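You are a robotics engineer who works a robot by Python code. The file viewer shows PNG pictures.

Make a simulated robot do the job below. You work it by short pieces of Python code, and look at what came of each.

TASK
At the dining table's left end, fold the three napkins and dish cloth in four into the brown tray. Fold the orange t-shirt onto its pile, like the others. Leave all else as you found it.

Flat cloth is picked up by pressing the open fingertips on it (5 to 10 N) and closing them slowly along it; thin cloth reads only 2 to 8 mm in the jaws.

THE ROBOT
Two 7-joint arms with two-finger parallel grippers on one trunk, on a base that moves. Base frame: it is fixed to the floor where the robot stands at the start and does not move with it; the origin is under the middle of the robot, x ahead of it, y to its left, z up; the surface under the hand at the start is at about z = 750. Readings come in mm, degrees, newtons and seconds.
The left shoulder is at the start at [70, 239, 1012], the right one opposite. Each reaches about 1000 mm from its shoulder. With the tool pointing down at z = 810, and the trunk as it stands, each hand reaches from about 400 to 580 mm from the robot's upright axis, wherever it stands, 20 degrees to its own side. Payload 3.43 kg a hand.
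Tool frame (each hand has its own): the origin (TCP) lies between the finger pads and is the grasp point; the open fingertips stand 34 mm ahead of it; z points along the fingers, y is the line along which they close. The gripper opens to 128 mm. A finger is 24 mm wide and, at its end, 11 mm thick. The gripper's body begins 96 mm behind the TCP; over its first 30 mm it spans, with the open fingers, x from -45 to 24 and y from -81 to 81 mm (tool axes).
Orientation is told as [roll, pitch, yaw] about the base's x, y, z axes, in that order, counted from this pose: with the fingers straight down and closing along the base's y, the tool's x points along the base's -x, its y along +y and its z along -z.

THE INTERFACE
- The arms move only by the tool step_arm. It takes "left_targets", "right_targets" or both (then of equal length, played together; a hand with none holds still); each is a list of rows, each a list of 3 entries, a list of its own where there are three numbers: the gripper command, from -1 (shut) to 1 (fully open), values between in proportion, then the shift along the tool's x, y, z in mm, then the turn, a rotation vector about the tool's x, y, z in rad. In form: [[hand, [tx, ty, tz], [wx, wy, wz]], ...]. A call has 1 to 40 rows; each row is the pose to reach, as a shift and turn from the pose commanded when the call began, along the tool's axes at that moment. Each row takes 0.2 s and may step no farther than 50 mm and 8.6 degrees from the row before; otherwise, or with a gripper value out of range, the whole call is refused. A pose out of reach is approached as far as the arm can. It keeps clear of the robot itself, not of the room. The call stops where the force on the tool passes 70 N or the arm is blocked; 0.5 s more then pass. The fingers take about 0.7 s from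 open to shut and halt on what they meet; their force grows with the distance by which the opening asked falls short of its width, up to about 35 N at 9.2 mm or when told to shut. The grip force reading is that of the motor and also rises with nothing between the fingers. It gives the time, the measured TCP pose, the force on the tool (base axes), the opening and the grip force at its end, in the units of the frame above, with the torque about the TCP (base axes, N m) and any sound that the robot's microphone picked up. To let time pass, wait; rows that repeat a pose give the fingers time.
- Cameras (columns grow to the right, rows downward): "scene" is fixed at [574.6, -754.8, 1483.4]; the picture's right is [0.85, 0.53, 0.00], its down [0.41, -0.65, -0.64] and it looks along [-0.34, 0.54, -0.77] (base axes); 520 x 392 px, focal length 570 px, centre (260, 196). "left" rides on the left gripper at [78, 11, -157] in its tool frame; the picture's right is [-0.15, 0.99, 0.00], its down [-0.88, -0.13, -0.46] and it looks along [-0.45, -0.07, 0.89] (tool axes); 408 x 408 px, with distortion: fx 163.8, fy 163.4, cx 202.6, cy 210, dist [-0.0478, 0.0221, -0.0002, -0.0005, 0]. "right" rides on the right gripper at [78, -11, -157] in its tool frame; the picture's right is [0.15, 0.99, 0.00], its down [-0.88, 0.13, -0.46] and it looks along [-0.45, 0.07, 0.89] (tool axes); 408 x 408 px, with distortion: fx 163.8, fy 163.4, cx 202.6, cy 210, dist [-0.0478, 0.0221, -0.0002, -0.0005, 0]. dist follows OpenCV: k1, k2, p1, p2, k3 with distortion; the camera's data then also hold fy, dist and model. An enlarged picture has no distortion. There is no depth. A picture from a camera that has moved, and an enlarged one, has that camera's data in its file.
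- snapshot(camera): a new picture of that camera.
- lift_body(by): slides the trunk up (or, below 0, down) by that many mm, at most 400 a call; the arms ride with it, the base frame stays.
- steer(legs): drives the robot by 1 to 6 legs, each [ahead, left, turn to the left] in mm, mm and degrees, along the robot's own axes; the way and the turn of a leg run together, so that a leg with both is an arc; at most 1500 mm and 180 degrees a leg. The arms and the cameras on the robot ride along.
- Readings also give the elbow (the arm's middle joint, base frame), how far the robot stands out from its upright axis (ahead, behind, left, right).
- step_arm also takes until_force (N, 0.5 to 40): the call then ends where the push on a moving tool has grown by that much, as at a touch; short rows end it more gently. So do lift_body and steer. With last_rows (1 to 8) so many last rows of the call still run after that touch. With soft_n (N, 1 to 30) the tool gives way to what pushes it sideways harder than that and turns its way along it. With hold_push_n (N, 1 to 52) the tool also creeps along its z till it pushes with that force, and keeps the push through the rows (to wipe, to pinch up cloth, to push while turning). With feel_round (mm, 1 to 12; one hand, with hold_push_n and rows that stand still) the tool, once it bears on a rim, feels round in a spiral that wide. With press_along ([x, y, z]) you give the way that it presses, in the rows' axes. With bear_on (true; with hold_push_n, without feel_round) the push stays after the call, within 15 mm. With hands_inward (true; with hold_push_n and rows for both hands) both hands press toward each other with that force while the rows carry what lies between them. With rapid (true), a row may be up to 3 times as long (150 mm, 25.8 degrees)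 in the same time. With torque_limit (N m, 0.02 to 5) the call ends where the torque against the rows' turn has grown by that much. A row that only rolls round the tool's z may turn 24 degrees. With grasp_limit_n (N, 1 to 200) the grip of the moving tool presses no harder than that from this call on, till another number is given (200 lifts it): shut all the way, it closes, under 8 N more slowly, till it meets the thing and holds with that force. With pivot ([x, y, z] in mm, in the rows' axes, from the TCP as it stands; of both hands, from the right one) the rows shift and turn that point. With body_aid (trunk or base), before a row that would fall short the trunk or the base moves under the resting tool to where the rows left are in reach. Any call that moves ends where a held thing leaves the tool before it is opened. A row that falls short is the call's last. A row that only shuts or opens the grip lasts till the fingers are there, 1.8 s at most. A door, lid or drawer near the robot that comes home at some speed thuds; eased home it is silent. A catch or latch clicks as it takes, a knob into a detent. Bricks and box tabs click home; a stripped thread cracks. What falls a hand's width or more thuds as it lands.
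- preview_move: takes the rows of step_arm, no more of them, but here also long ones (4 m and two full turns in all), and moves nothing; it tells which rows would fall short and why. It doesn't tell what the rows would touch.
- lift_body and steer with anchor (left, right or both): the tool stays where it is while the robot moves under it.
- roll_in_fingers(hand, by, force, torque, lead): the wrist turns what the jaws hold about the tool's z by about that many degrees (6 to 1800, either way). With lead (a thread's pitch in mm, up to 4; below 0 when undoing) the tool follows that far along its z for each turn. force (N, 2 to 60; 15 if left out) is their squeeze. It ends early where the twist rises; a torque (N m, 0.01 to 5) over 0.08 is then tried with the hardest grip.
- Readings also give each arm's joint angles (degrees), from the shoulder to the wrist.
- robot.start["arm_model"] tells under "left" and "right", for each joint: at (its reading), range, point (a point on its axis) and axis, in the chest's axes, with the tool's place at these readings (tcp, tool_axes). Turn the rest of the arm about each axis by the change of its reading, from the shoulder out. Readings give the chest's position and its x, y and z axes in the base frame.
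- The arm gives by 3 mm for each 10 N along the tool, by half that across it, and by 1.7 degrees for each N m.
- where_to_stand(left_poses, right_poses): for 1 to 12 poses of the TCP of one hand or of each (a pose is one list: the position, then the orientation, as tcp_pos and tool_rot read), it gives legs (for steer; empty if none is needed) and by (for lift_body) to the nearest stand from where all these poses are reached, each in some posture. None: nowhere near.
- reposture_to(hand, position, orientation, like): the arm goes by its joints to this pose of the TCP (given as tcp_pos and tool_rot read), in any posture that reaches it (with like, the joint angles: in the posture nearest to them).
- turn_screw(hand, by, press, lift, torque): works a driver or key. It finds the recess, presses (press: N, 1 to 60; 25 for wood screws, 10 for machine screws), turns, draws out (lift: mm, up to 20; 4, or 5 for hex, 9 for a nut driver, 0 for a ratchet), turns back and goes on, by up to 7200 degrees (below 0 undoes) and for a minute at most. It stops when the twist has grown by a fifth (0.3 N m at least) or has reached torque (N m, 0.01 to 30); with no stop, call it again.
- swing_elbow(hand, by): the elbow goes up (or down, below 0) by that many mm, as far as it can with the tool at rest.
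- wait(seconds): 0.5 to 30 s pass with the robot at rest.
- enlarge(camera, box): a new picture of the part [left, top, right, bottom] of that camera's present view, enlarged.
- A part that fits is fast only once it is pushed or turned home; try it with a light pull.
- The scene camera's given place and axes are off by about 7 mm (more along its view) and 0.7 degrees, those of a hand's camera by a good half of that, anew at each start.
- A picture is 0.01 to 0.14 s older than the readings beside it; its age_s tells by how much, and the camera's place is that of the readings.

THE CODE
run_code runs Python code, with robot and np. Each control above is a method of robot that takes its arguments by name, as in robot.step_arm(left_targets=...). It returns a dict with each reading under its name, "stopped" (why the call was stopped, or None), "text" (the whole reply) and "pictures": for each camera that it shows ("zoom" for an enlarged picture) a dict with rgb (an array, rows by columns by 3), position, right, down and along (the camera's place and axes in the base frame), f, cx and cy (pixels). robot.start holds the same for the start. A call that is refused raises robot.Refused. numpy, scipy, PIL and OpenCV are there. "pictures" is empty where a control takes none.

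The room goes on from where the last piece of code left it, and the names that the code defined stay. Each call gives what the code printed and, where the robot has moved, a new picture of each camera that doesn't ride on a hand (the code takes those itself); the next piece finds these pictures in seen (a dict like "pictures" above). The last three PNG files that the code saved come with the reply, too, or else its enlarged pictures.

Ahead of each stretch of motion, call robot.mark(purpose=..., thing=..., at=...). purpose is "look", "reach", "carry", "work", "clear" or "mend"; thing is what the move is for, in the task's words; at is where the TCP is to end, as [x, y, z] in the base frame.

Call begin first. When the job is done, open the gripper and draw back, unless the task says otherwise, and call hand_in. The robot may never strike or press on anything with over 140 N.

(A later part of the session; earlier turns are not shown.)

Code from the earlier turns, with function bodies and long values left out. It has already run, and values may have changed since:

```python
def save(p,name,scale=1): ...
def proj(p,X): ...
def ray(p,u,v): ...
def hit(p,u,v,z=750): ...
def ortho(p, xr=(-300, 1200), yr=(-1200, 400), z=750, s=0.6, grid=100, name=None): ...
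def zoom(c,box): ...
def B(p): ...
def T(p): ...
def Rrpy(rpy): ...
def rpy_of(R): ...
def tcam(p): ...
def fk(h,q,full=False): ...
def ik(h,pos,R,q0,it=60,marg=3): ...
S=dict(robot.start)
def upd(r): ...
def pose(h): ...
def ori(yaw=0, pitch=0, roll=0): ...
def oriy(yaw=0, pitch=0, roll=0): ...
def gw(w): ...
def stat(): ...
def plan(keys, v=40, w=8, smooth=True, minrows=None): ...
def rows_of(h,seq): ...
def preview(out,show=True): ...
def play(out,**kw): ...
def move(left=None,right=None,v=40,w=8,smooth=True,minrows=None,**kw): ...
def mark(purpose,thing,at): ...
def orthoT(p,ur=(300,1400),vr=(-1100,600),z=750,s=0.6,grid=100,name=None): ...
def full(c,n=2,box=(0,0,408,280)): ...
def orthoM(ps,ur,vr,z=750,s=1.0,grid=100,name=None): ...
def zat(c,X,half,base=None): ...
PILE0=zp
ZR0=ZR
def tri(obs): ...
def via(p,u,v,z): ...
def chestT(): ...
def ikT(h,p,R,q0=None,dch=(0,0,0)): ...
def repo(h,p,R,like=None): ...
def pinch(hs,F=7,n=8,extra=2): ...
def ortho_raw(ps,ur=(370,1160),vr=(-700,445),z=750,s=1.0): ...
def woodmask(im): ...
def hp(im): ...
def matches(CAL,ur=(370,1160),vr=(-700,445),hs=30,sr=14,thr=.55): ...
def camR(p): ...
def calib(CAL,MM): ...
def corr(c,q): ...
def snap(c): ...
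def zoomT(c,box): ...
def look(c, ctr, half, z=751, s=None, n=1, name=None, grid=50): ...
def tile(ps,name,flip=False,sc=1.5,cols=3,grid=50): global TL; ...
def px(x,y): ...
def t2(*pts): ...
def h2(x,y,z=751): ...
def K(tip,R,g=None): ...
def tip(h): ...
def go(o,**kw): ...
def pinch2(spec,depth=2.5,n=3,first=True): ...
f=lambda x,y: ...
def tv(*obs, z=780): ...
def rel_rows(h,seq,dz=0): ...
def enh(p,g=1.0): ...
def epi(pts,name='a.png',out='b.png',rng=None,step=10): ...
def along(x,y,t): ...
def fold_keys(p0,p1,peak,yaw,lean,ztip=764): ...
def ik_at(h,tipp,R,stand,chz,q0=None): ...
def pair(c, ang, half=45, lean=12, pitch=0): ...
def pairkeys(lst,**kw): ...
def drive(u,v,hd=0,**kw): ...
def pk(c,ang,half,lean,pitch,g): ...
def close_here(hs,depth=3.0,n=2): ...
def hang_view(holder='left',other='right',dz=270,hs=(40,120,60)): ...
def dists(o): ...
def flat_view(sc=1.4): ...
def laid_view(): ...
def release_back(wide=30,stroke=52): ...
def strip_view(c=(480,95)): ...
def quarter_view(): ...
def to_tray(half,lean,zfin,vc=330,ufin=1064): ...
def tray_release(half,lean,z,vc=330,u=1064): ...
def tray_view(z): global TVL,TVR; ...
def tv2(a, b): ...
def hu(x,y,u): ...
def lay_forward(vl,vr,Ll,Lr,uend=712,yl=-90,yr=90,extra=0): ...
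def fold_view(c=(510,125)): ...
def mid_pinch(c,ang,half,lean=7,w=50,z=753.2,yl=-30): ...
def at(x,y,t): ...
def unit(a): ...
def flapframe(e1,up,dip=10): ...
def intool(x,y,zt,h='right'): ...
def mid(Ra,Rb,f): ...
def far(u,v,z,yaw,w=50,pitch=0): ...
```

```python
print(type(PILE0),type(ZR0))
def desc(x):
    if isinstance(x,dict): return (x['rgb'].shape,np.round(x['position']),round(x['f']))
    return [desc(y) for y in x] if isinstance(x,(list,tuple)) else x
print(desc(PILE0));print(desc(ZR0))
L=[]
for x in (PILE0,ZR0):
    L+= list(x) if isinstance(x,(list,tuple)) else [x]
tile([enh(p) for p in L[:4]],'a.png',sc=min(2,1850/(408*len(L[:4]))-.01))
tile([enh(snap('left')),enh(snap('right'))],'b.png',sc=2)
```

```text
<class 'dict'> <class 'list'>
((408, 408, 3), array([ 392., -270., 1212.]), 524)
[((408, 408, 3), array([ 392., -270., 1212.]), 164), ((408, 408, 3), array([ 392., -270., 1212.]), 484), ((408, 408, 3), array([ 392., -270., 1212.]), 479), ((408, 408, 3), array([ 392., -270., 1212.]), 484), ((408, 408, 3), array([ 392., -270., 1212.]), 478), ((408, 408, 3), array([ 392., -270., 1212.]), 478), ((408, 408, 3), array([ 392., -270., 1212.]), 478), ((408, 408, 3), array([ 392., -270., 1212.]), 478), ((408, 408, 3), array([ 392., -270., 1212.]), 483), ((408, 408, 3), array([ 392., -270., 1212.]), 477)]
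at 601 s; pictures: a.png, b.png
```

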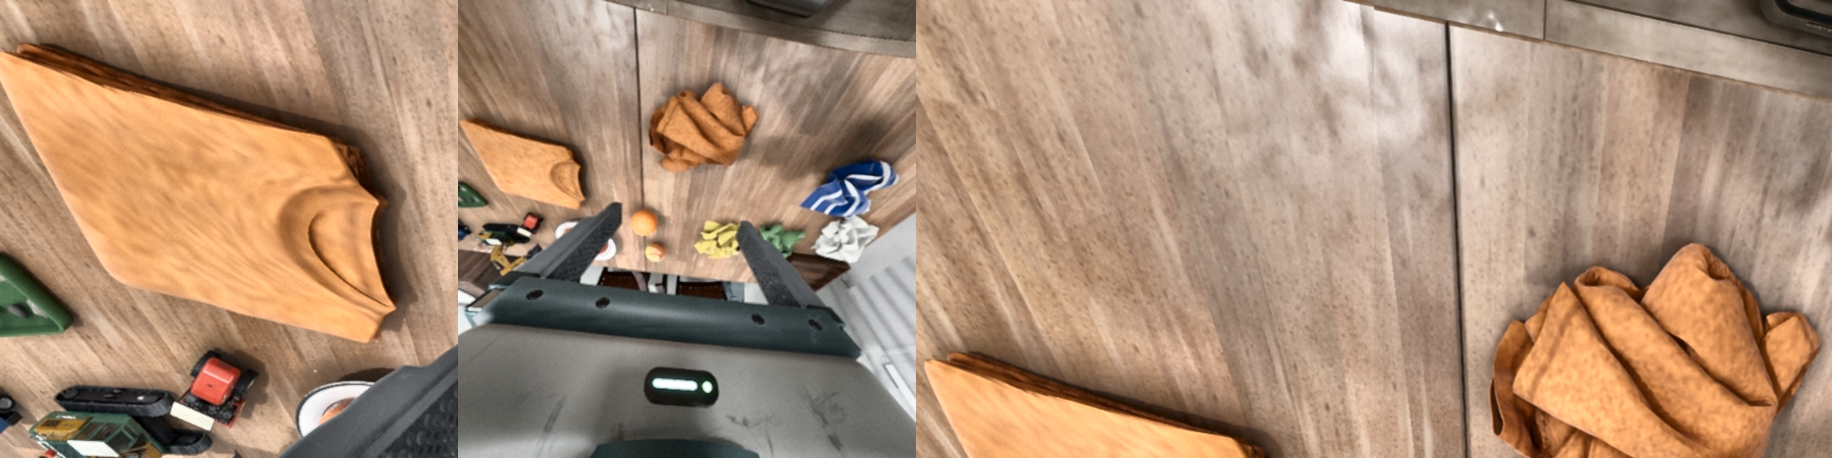

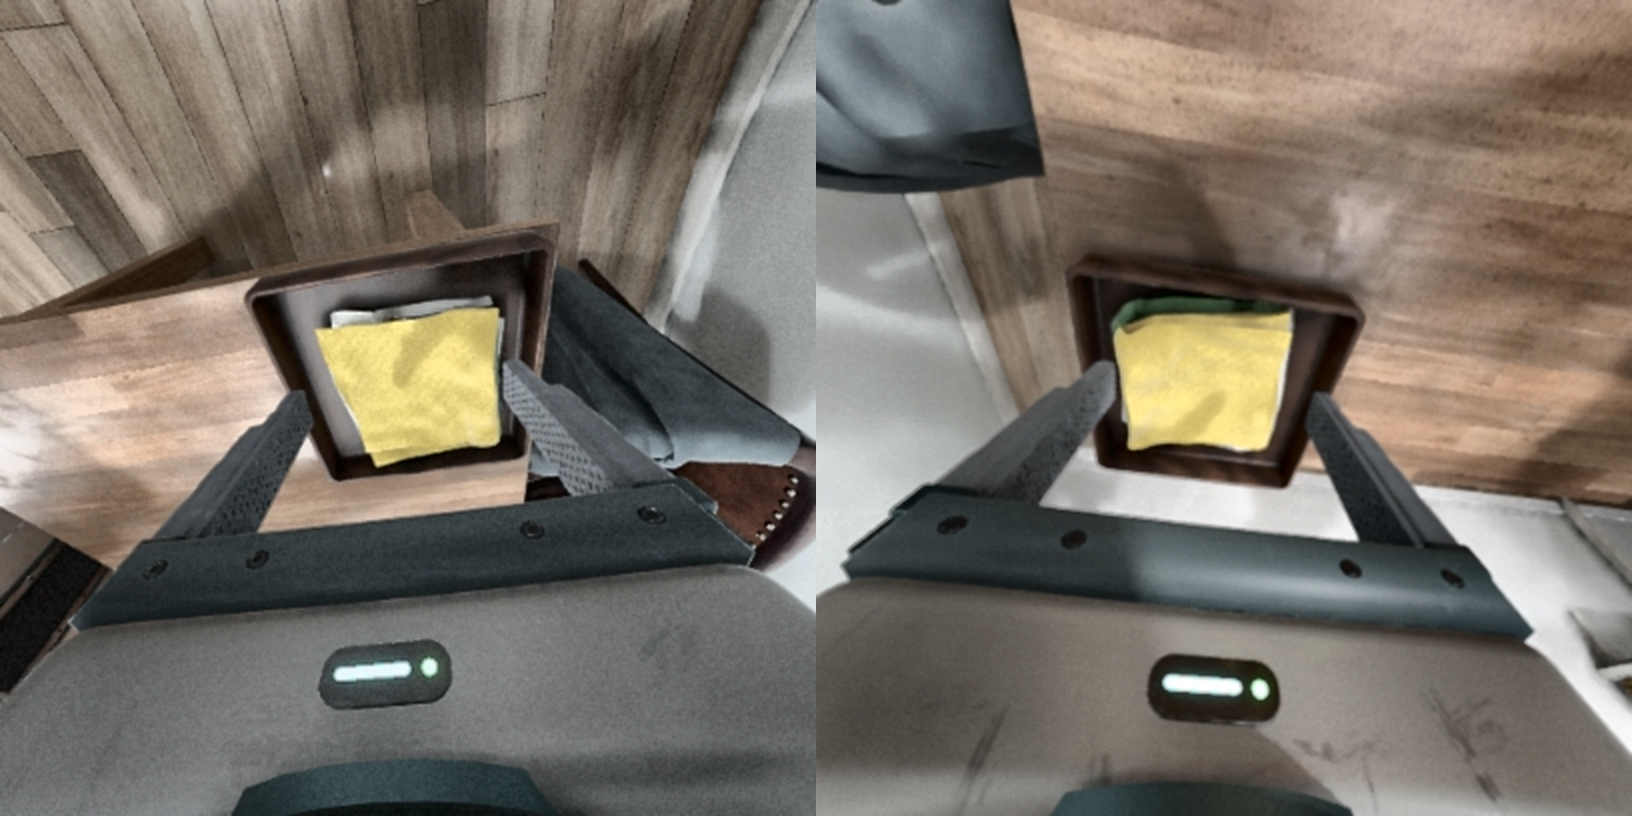

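```python
mark('reach','orange t-shirt',[600,-430,994])
drive(20,-70,0);upd(robot.lift_body(by=1290-S['chest position'][2]));stat()
o=plan({'left':[K([660,20,985],oriy(-70,6),gw(80)),K([590,-90,950],ori(-40),gw(60))],
        'right':[K([670,-260,1000],oriy(45,6),gw(80)),K([610,-430,960],ori(0),gw(60))]},v=40,w=8)
dists(o);go(o);stat()
tile([enh(snap('left')),enh(snap('right'))],'b.png',sc=2)
tile([enh(zat('scene',[540,-235,780],100))],'a.png',sc=2.4)
```

```text
left tcp [ 772.  161. 1042.] tip [ 770.  153. 1009.] rpy [   0.  -14. -105.] w 120.6 gf 0.0 F [ 0.3  0.8 -0.4] q [84, 32, -81, 64, 96, -89, -73] elb [ 477.  364. 1259.]
right tcp [ 723.  -20. 1041.] tip [ 725.  -12. 1008.] rpy [  0. -14.  75.] w 119.7 gf 0.1 F [-1.  -1.1 -0.5] q [101, 8, -113, 74, 111, -60, -16] elb [ 512. -344. 1361.]
robot [ 22. -68.] -0.6 chest z 1289.1 t 606.1 stopped None
[187, 204, 220, 236, 252, 267, 281, 293, 305, 315, 325, 333, 341]
left tcp [590. -91. 984.] tip [590. -91. 950.] rpy [  0.   0. -40.] w 60.0 gf 0.1 F [-0.   0.6 -0.3] q [82, 15, -89, 98, 81, -90, 43] elb [ 514.  240. 1229.]
right tcp [ 611. -431.  994.] tip [ 611. -431.  960.] rpy [0. 0. 0.] w 59.4 gf 0.1 F [-0.7 -0.9 -0.1] q [107, 52, -124, 103, 96, -68, 46] elb [ 365. -633. 1357.]
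robot [ 22. -68.] -0.6 chest z 1289.5 t 610.1 stopped None
at 610 s; pictures: scene, b.png, a.png
```

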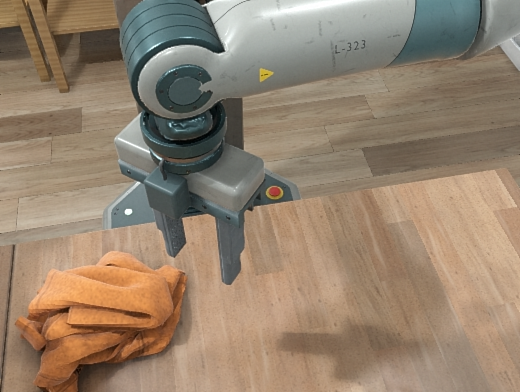

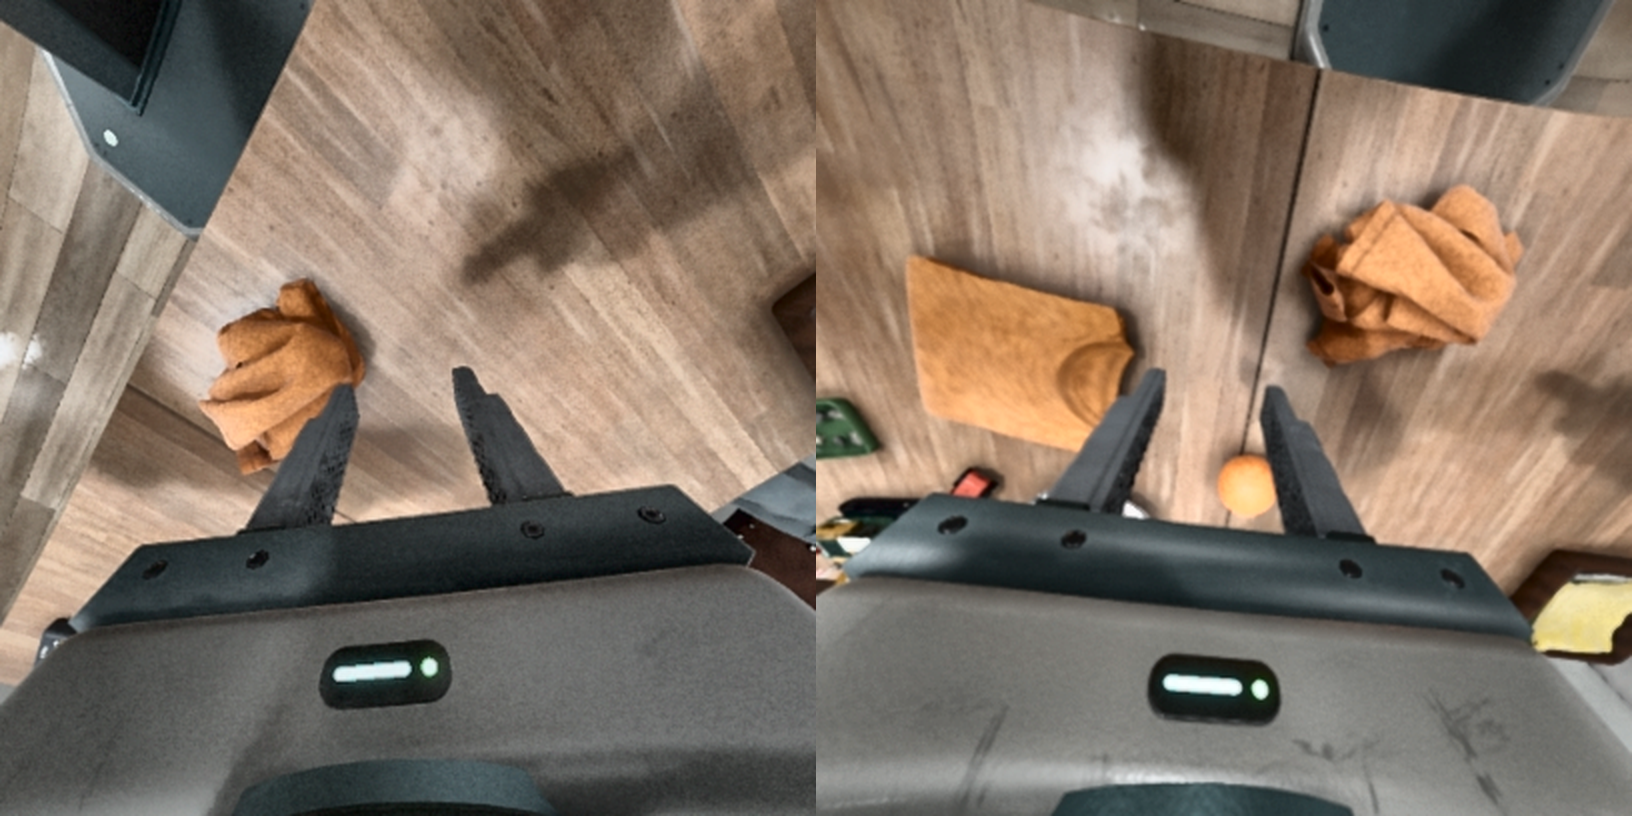

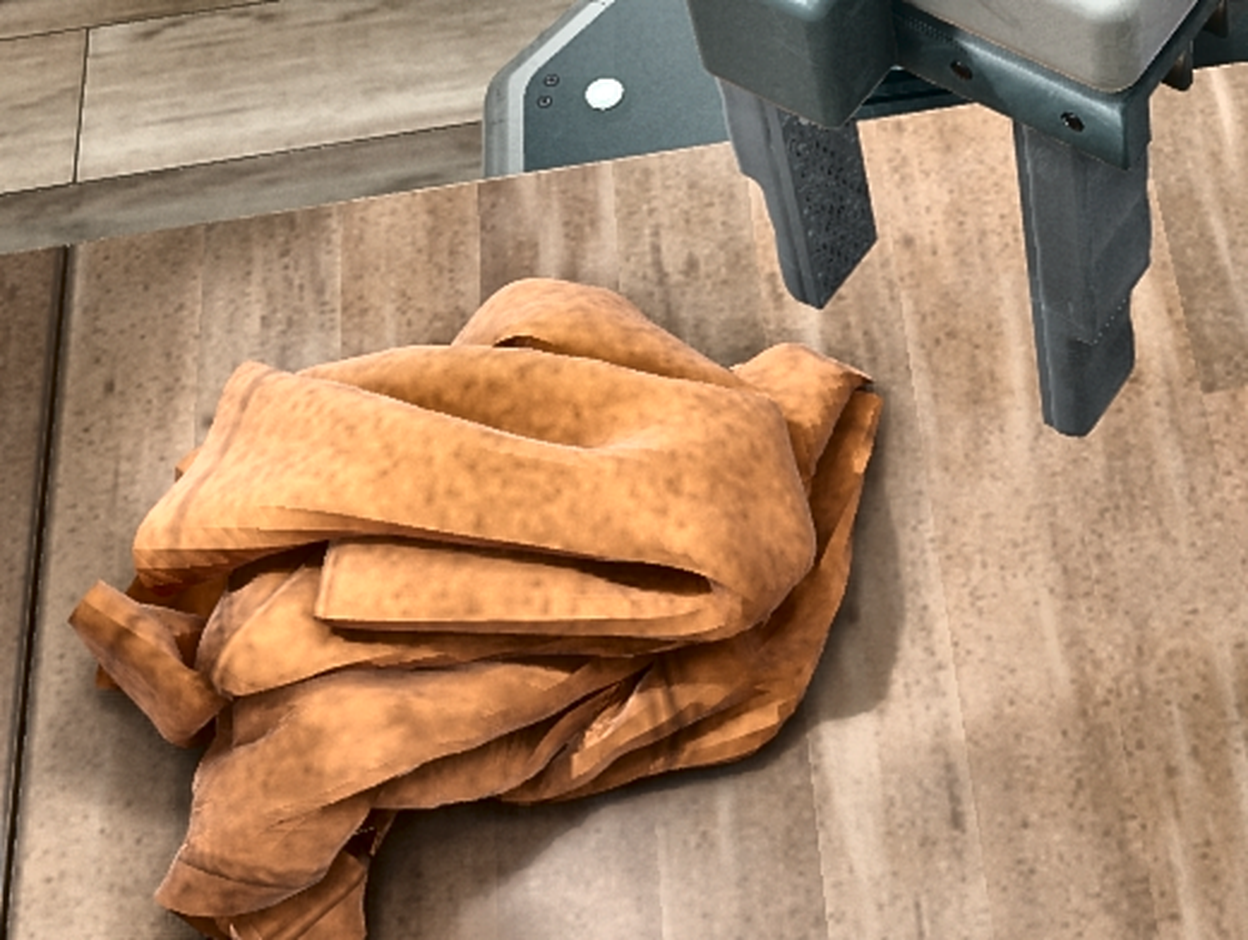

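```python
im,PR=look('right',(690,-665),170,z=775,n=3);enh({'rgb':np.array(im)},.5)
tile([enh({'rgb':np.array(im)},.5),enh(zat('right',[690,-560,770],34))],'a.png',sc=1.5)
tile([enh(zat('right',[545,-255,790],60)),enh(zat('left',[540,-235,790],52))],'b.png',sc=2.3)
```

```text
at 610 s; pictures: a.png, b.png
```

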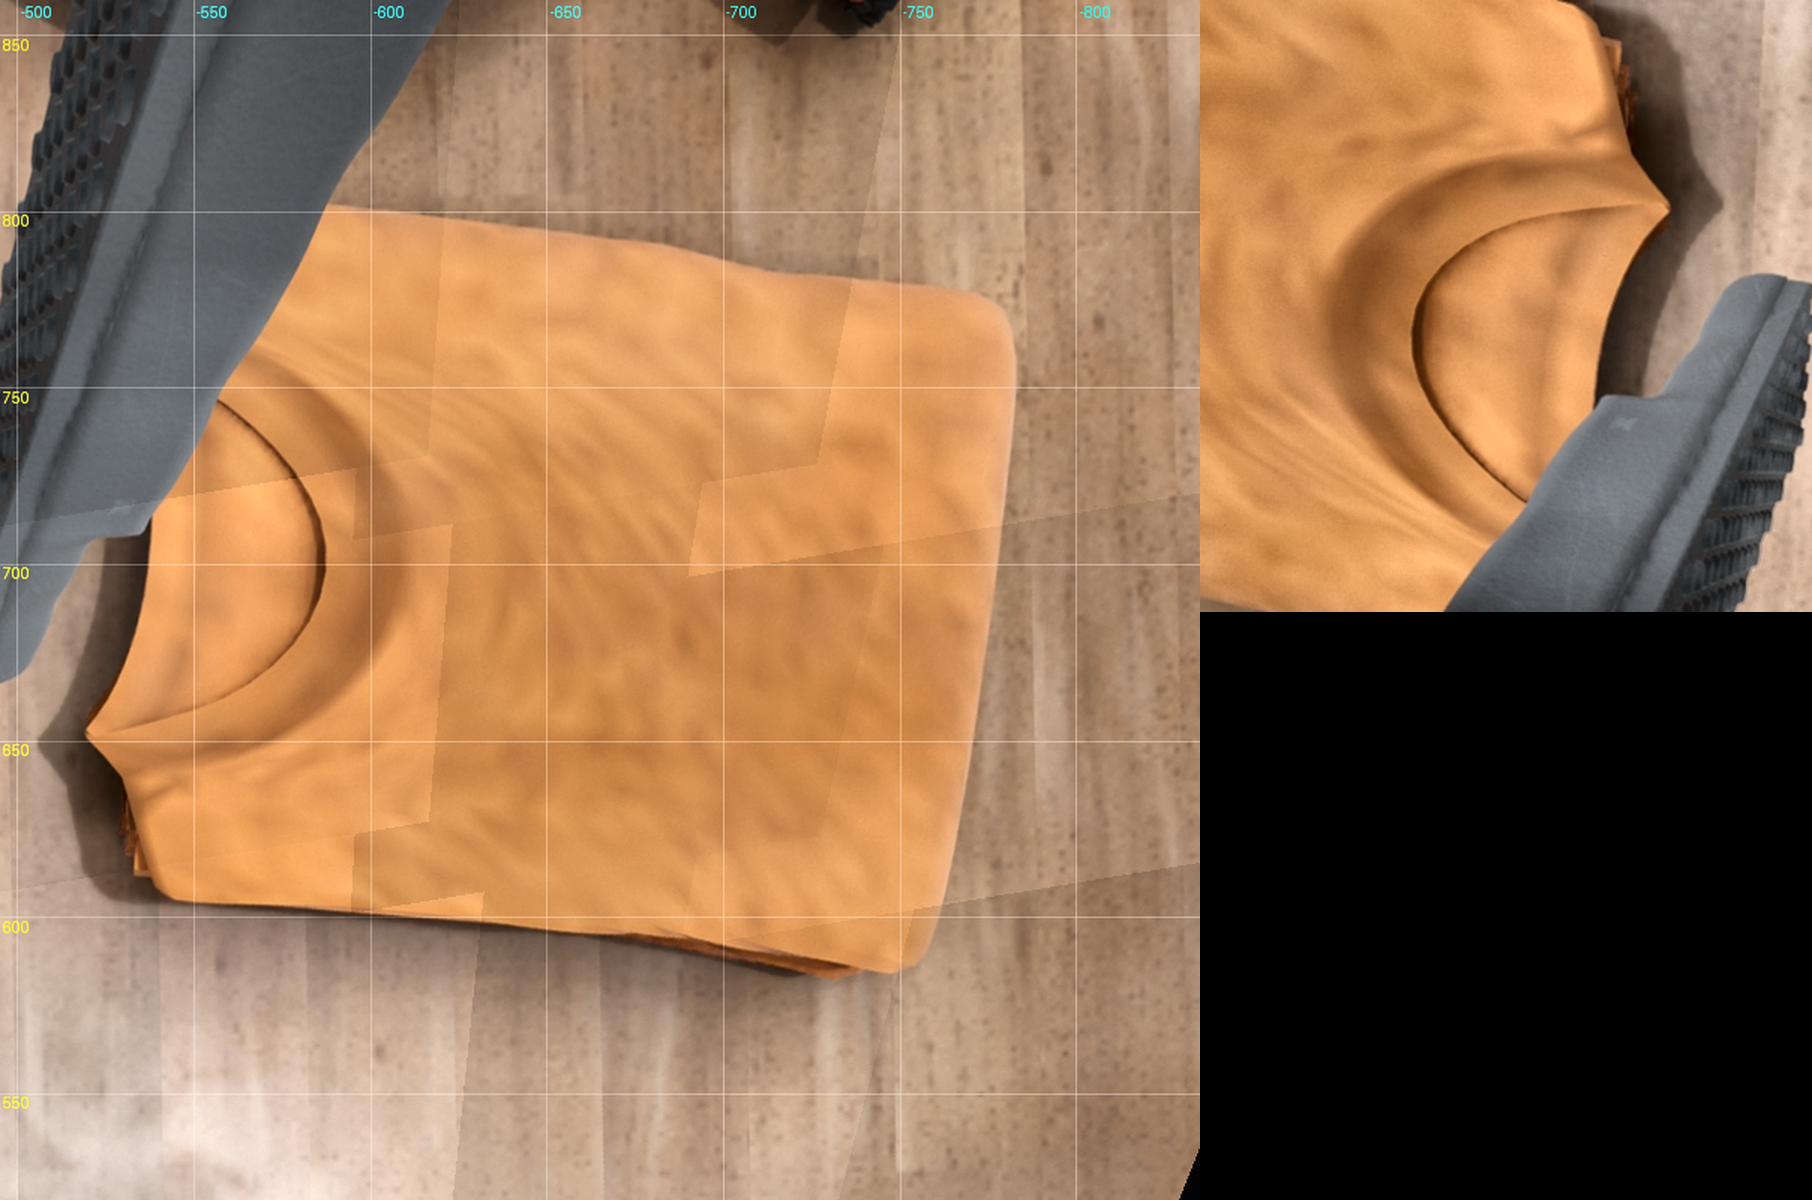

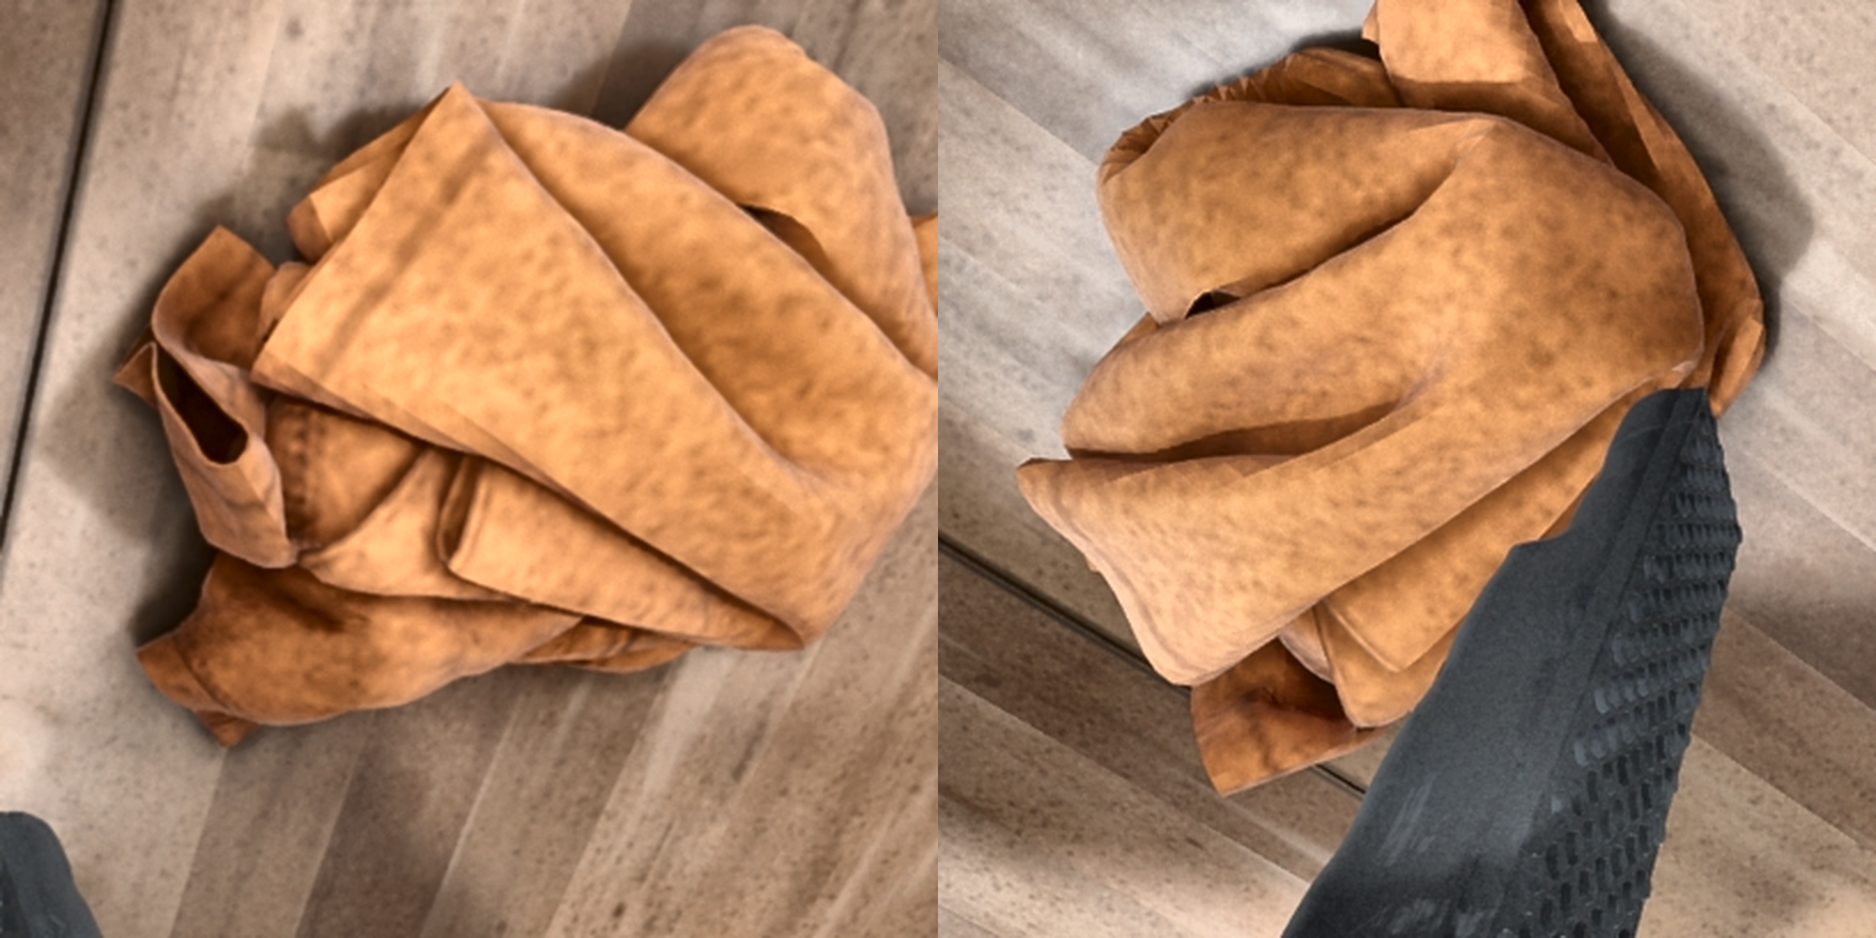

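```python
A1=t2((458,82),(1020,468));A2=t2((253,377),(1180,682));A3=t2((448,568),(1402,672));print(A1,A2,A3)
tile([enh(zat('right',[530,-300,800],30)),enh(zat('scene',[540,-290,800],45))],'a.png',sc=2)
tile([enh(zat('left',[490,-160,780],32)),enh(zat('scene',[520,-150,780],55))],'b.png',sc=2)
```

```text
(array([ 463. , -296.3,  798.4]), [0.4, 0.4]) (array([ 527.6, -324.3,  802.1]), [3.5, 3.5]) (array([ 565.6, -267.4,  821.6]), [0.0, 0.0])
at 610 s; pictures: a.png, b.png
```

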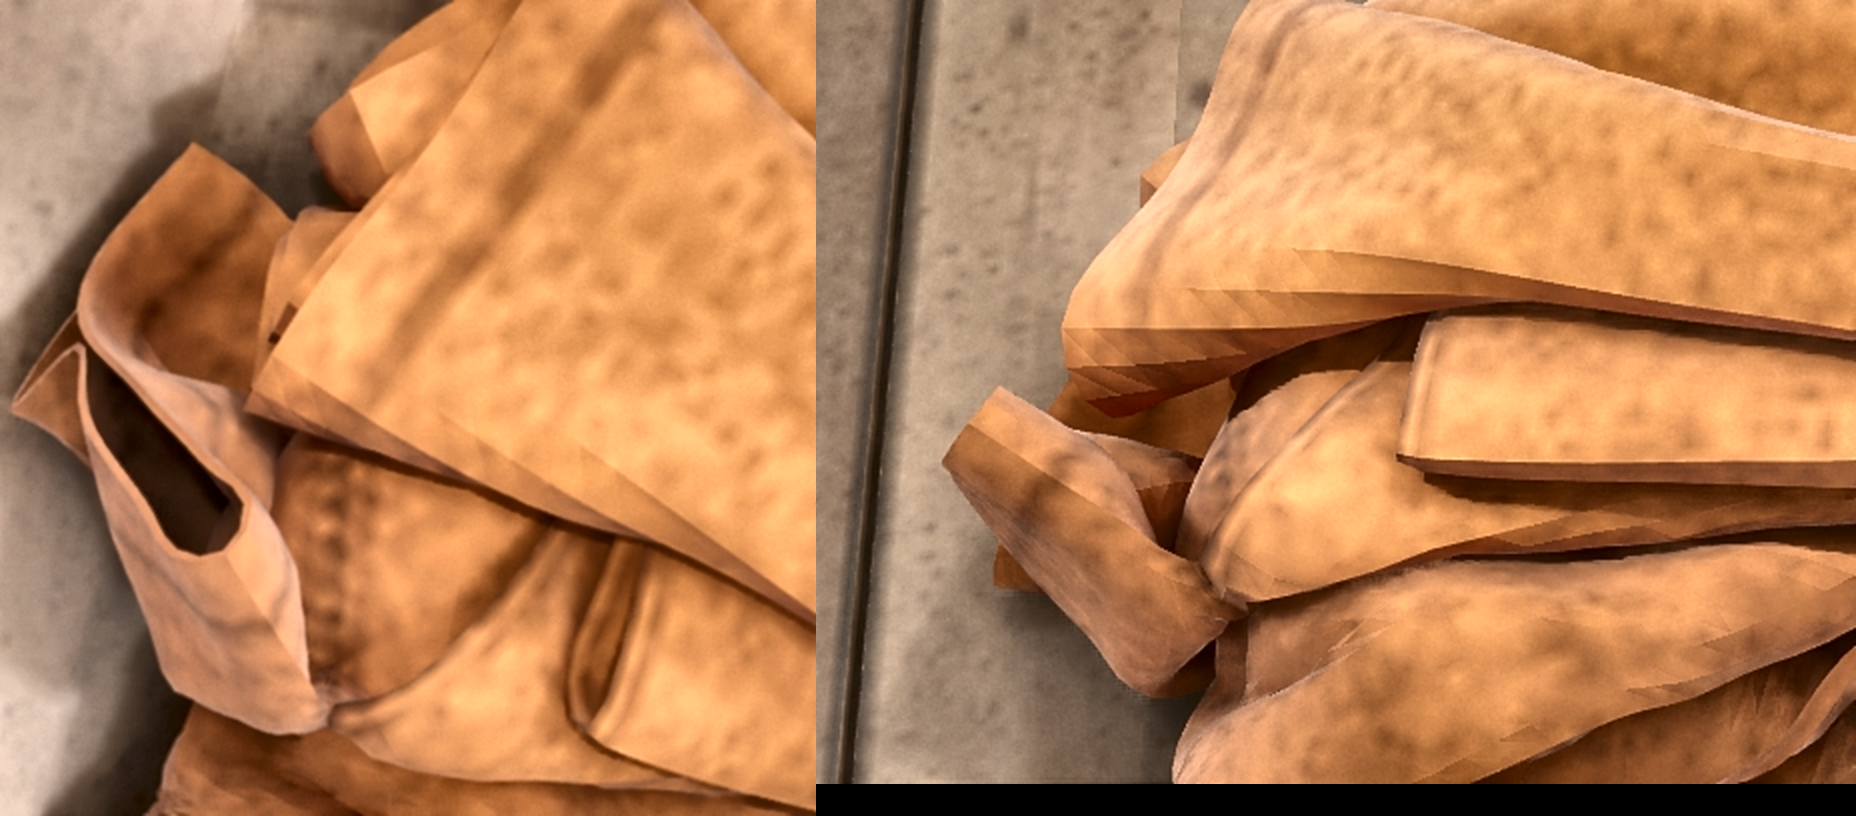

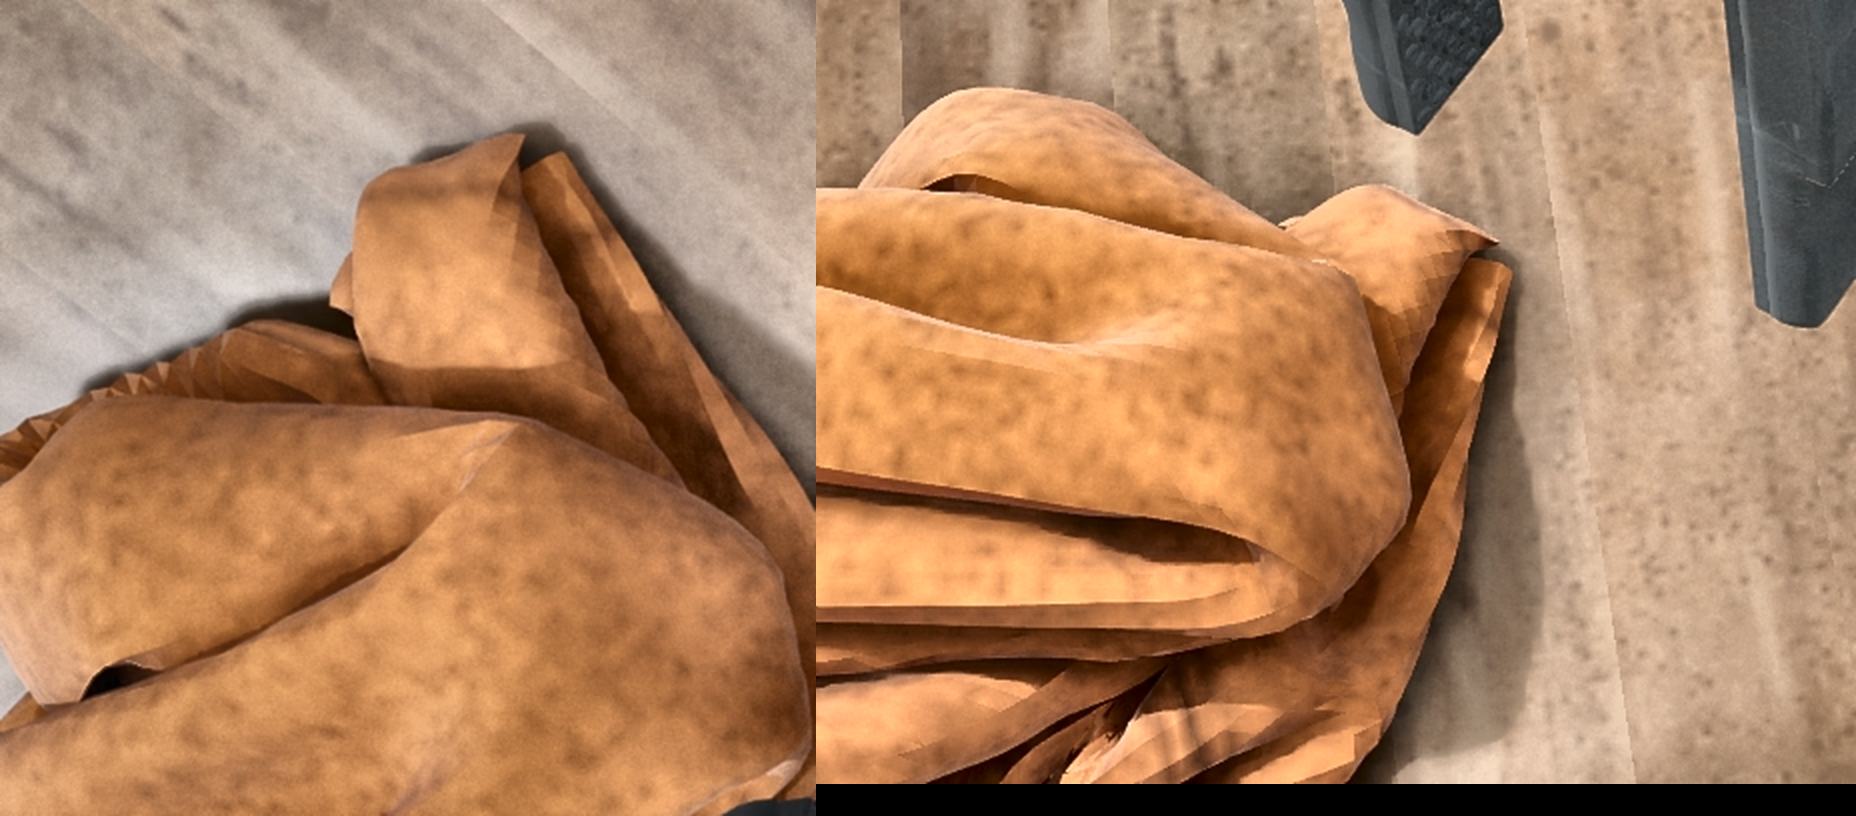

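```python
tile([enh(zat('right',[565,-290,800],18)),enh(zat('scene',[565,-285,805],28))],'a.png',sc=2)
tile([enh(zat('left',[555,-280,805],17)),enh(zat('scene',[600,-260,790],70))],'b.png',sc=2)
```

```text
at 610 s; pictures: a.png, b.png
```

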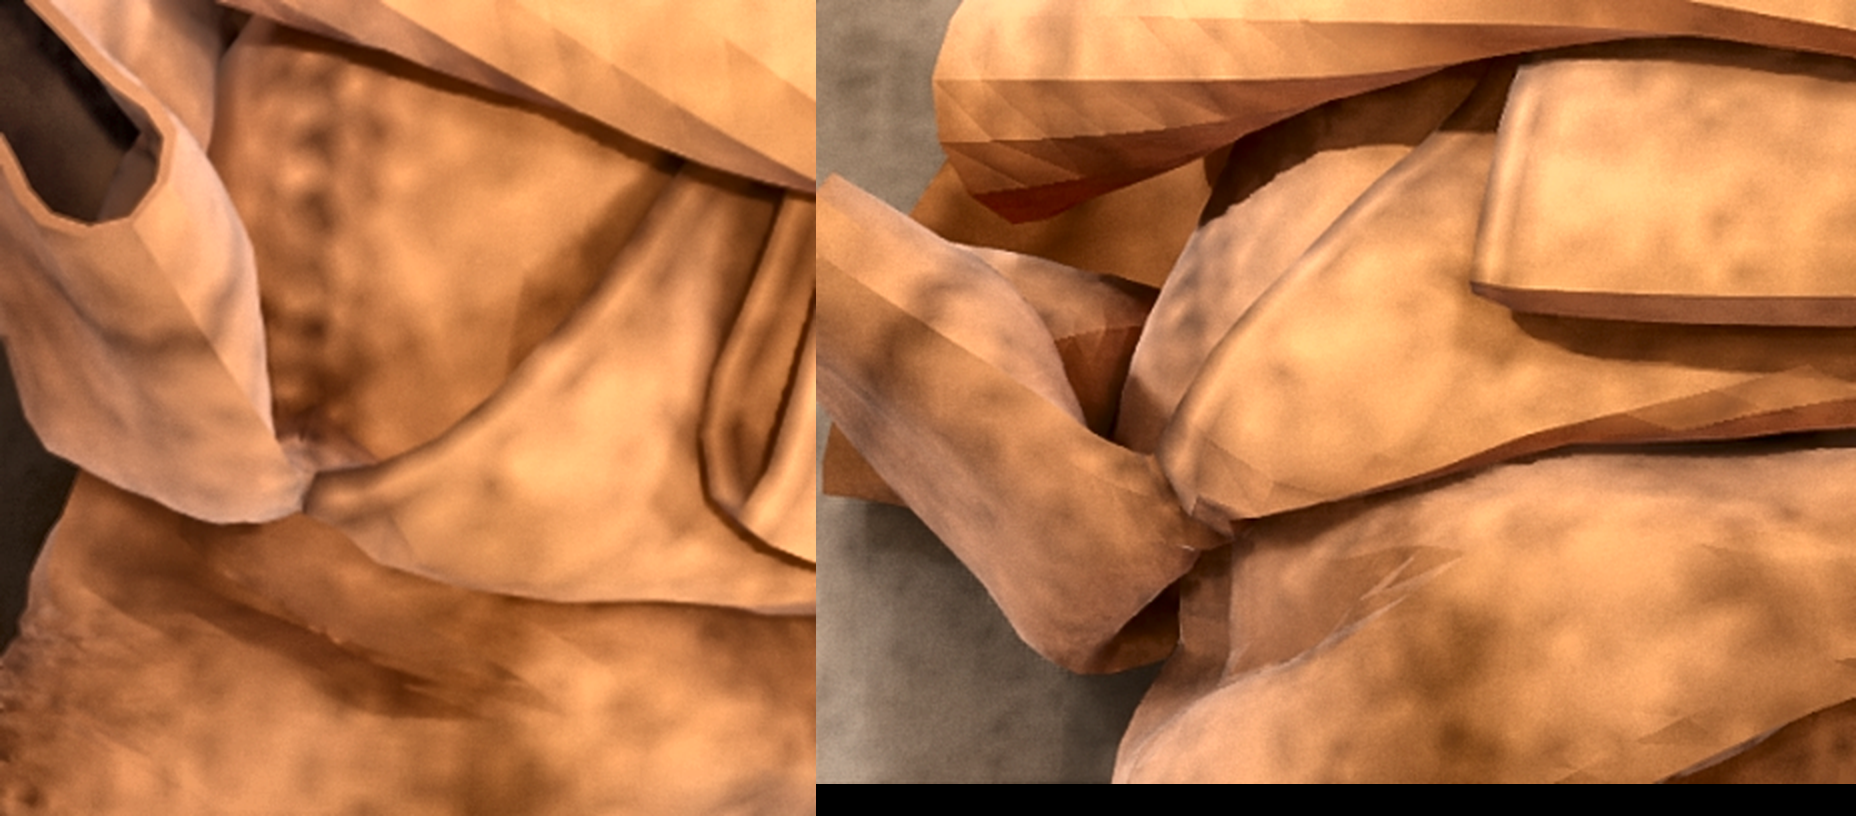

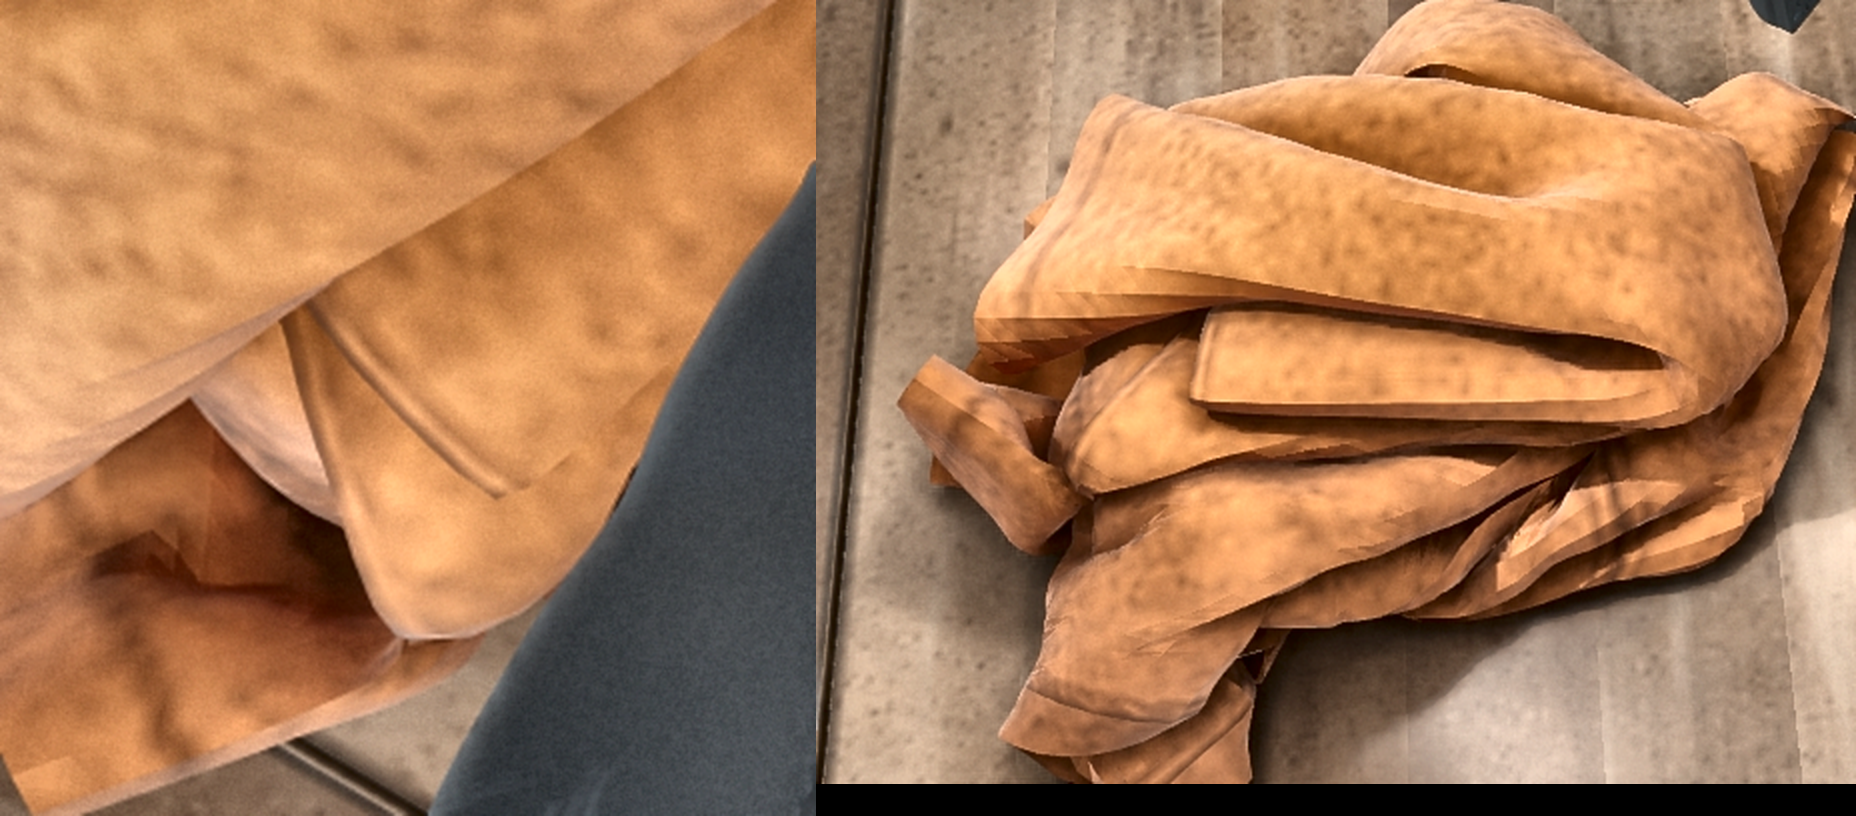

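```python
c=[555,-195,815]
tile([enh(zat('right',c,30)),enh(zat('scene',c,55)),enh(zat('left',c,34))],'a.png',sc=1.4)
```

```text
at 610 s; pictures: a.png
```

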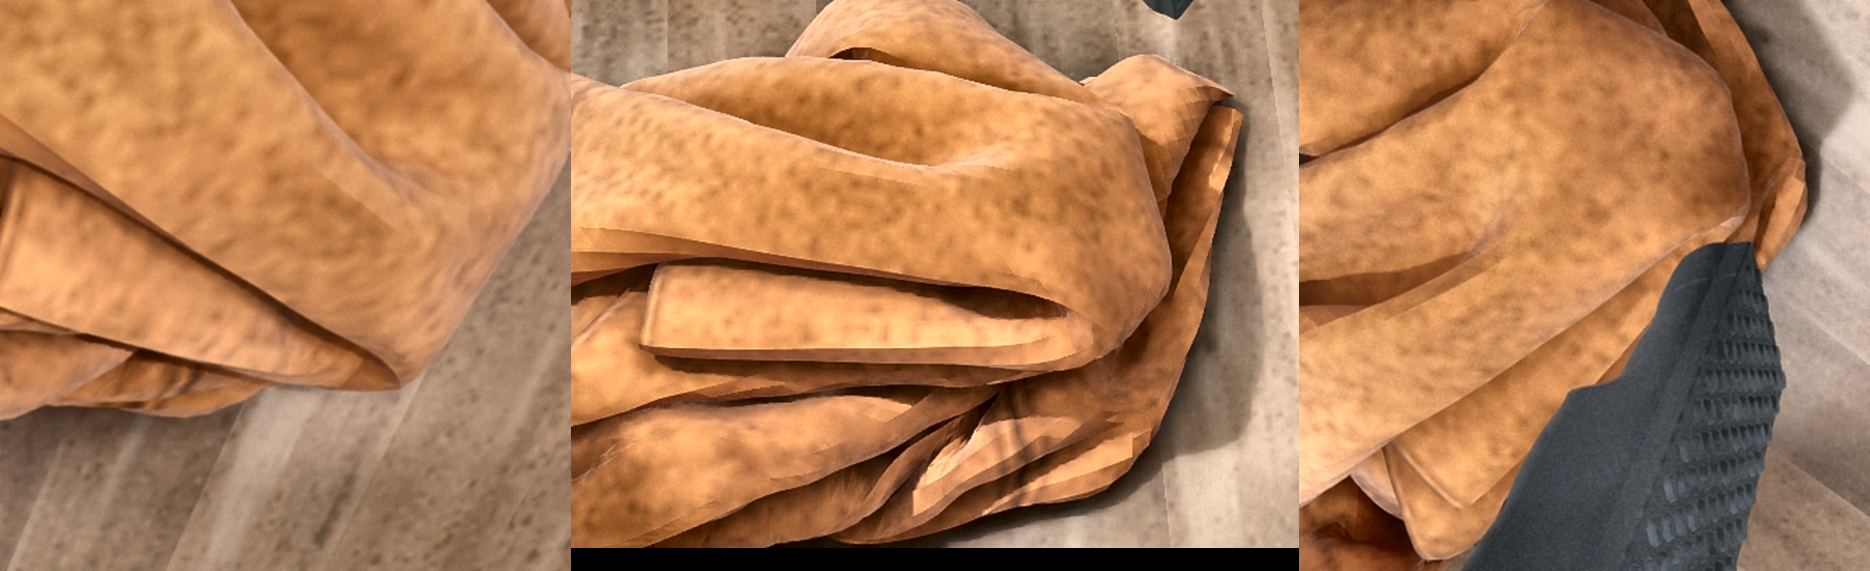

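```python
print(t2((400,383),(1092,335)),t2((375,358),(1060,303)),t2((2,305),(642,347)))
print(t2((1168,290),(1746,213)),t2((1120,112),(1570,2)),t2((960,160),(1505,228)),t2((960,160),(385,185)))
epi([(850,355),(1000,362),(900,300),(1100,230)],rng=(740,830),step=5)
```

```text
(array([ 572.3, -156.8,  806.6]), [2.2, 2.2]) (array([ 565.7, -165.5,  809.4]), [0.5, 0.5]) (array([ 568. , -265.2,  828.2]), [1.8, 1.8])
(array([ 572.7, -141.7,  826.7]), [6.2, 6.2]) (array([ 508.1, -144.2,  804.1]), [2.4, 2.4]) (array([ 529.8, -186.9,  829.7]), [0.9, 0.9]) (array([ 528.9, -189.1,  821.7]), [3.6, 3.6])
at 610 s; pictures: b.png
```

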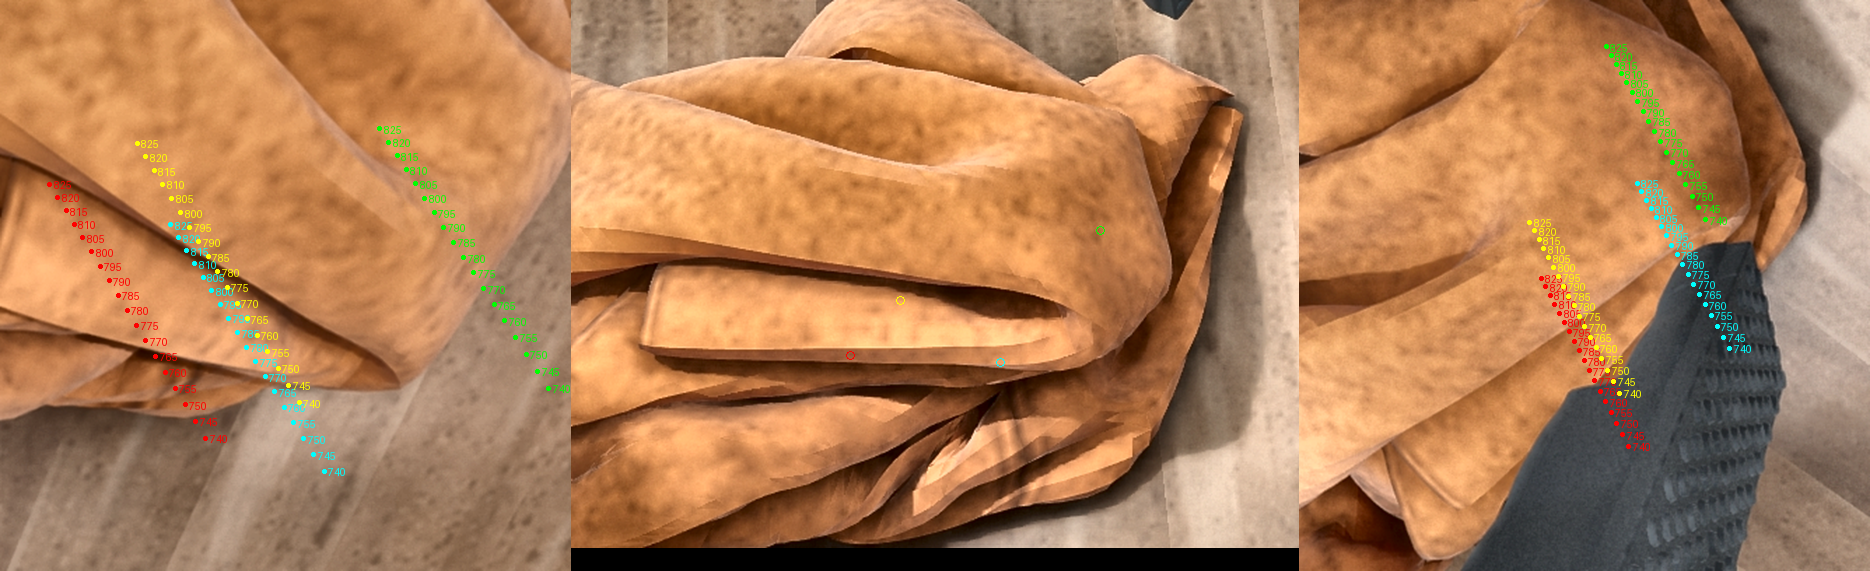

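```python
print(at(850,355,768),at(1000,362,770),at(900,300,775),at(1100,230,778));print(S['trunk travel left (down, up)'])
mark('reach','orange t-shirt',[574,-176,889])
go(plan({'left':[K([578,-150,895],ori(-75),gw(40)),K([574,-176,855],ori(-88),gw(34))]},v=30));stat()
c=[572,-180,815]
tile([enh(zat('right',c,30)),enh(zat('scene',c,55)),enh(zat('left',c,60))],'a.png',sc=1.4)
```

```text
[ 571.8 -218.5  811.6] [ 575.  -182.3  801.4] [ 557.  -206.   809.4] [ 543.8 -153.9  806.4]
[-770.0, 170.0]
left tcp [ 574. -177.  889.] tip [ 574. -177.  855.] rpy [ -0.   0. -88.] w 33.9 gf 0.1 F [ 0.2 -0.1 -0.2] q [76, 3, -96, 86, 76, -82, -3] elb [ 510.  154. 1182.]
right tcp [ 610. -431.  994.] tip [ 610. -431.  960.] rpy [0. 0. 0.] w 59.4 gf 0.1 F [-0.2 -1.3  0.1] q [107, 52, -124, 103, 96, -68, 46] elb [ 366. -632. 1358.]
robot [ 22. -68.] -0.6 chest z 1290.6 t 612.0 stopped None
at 612 s; pictures: scene, a.png
```

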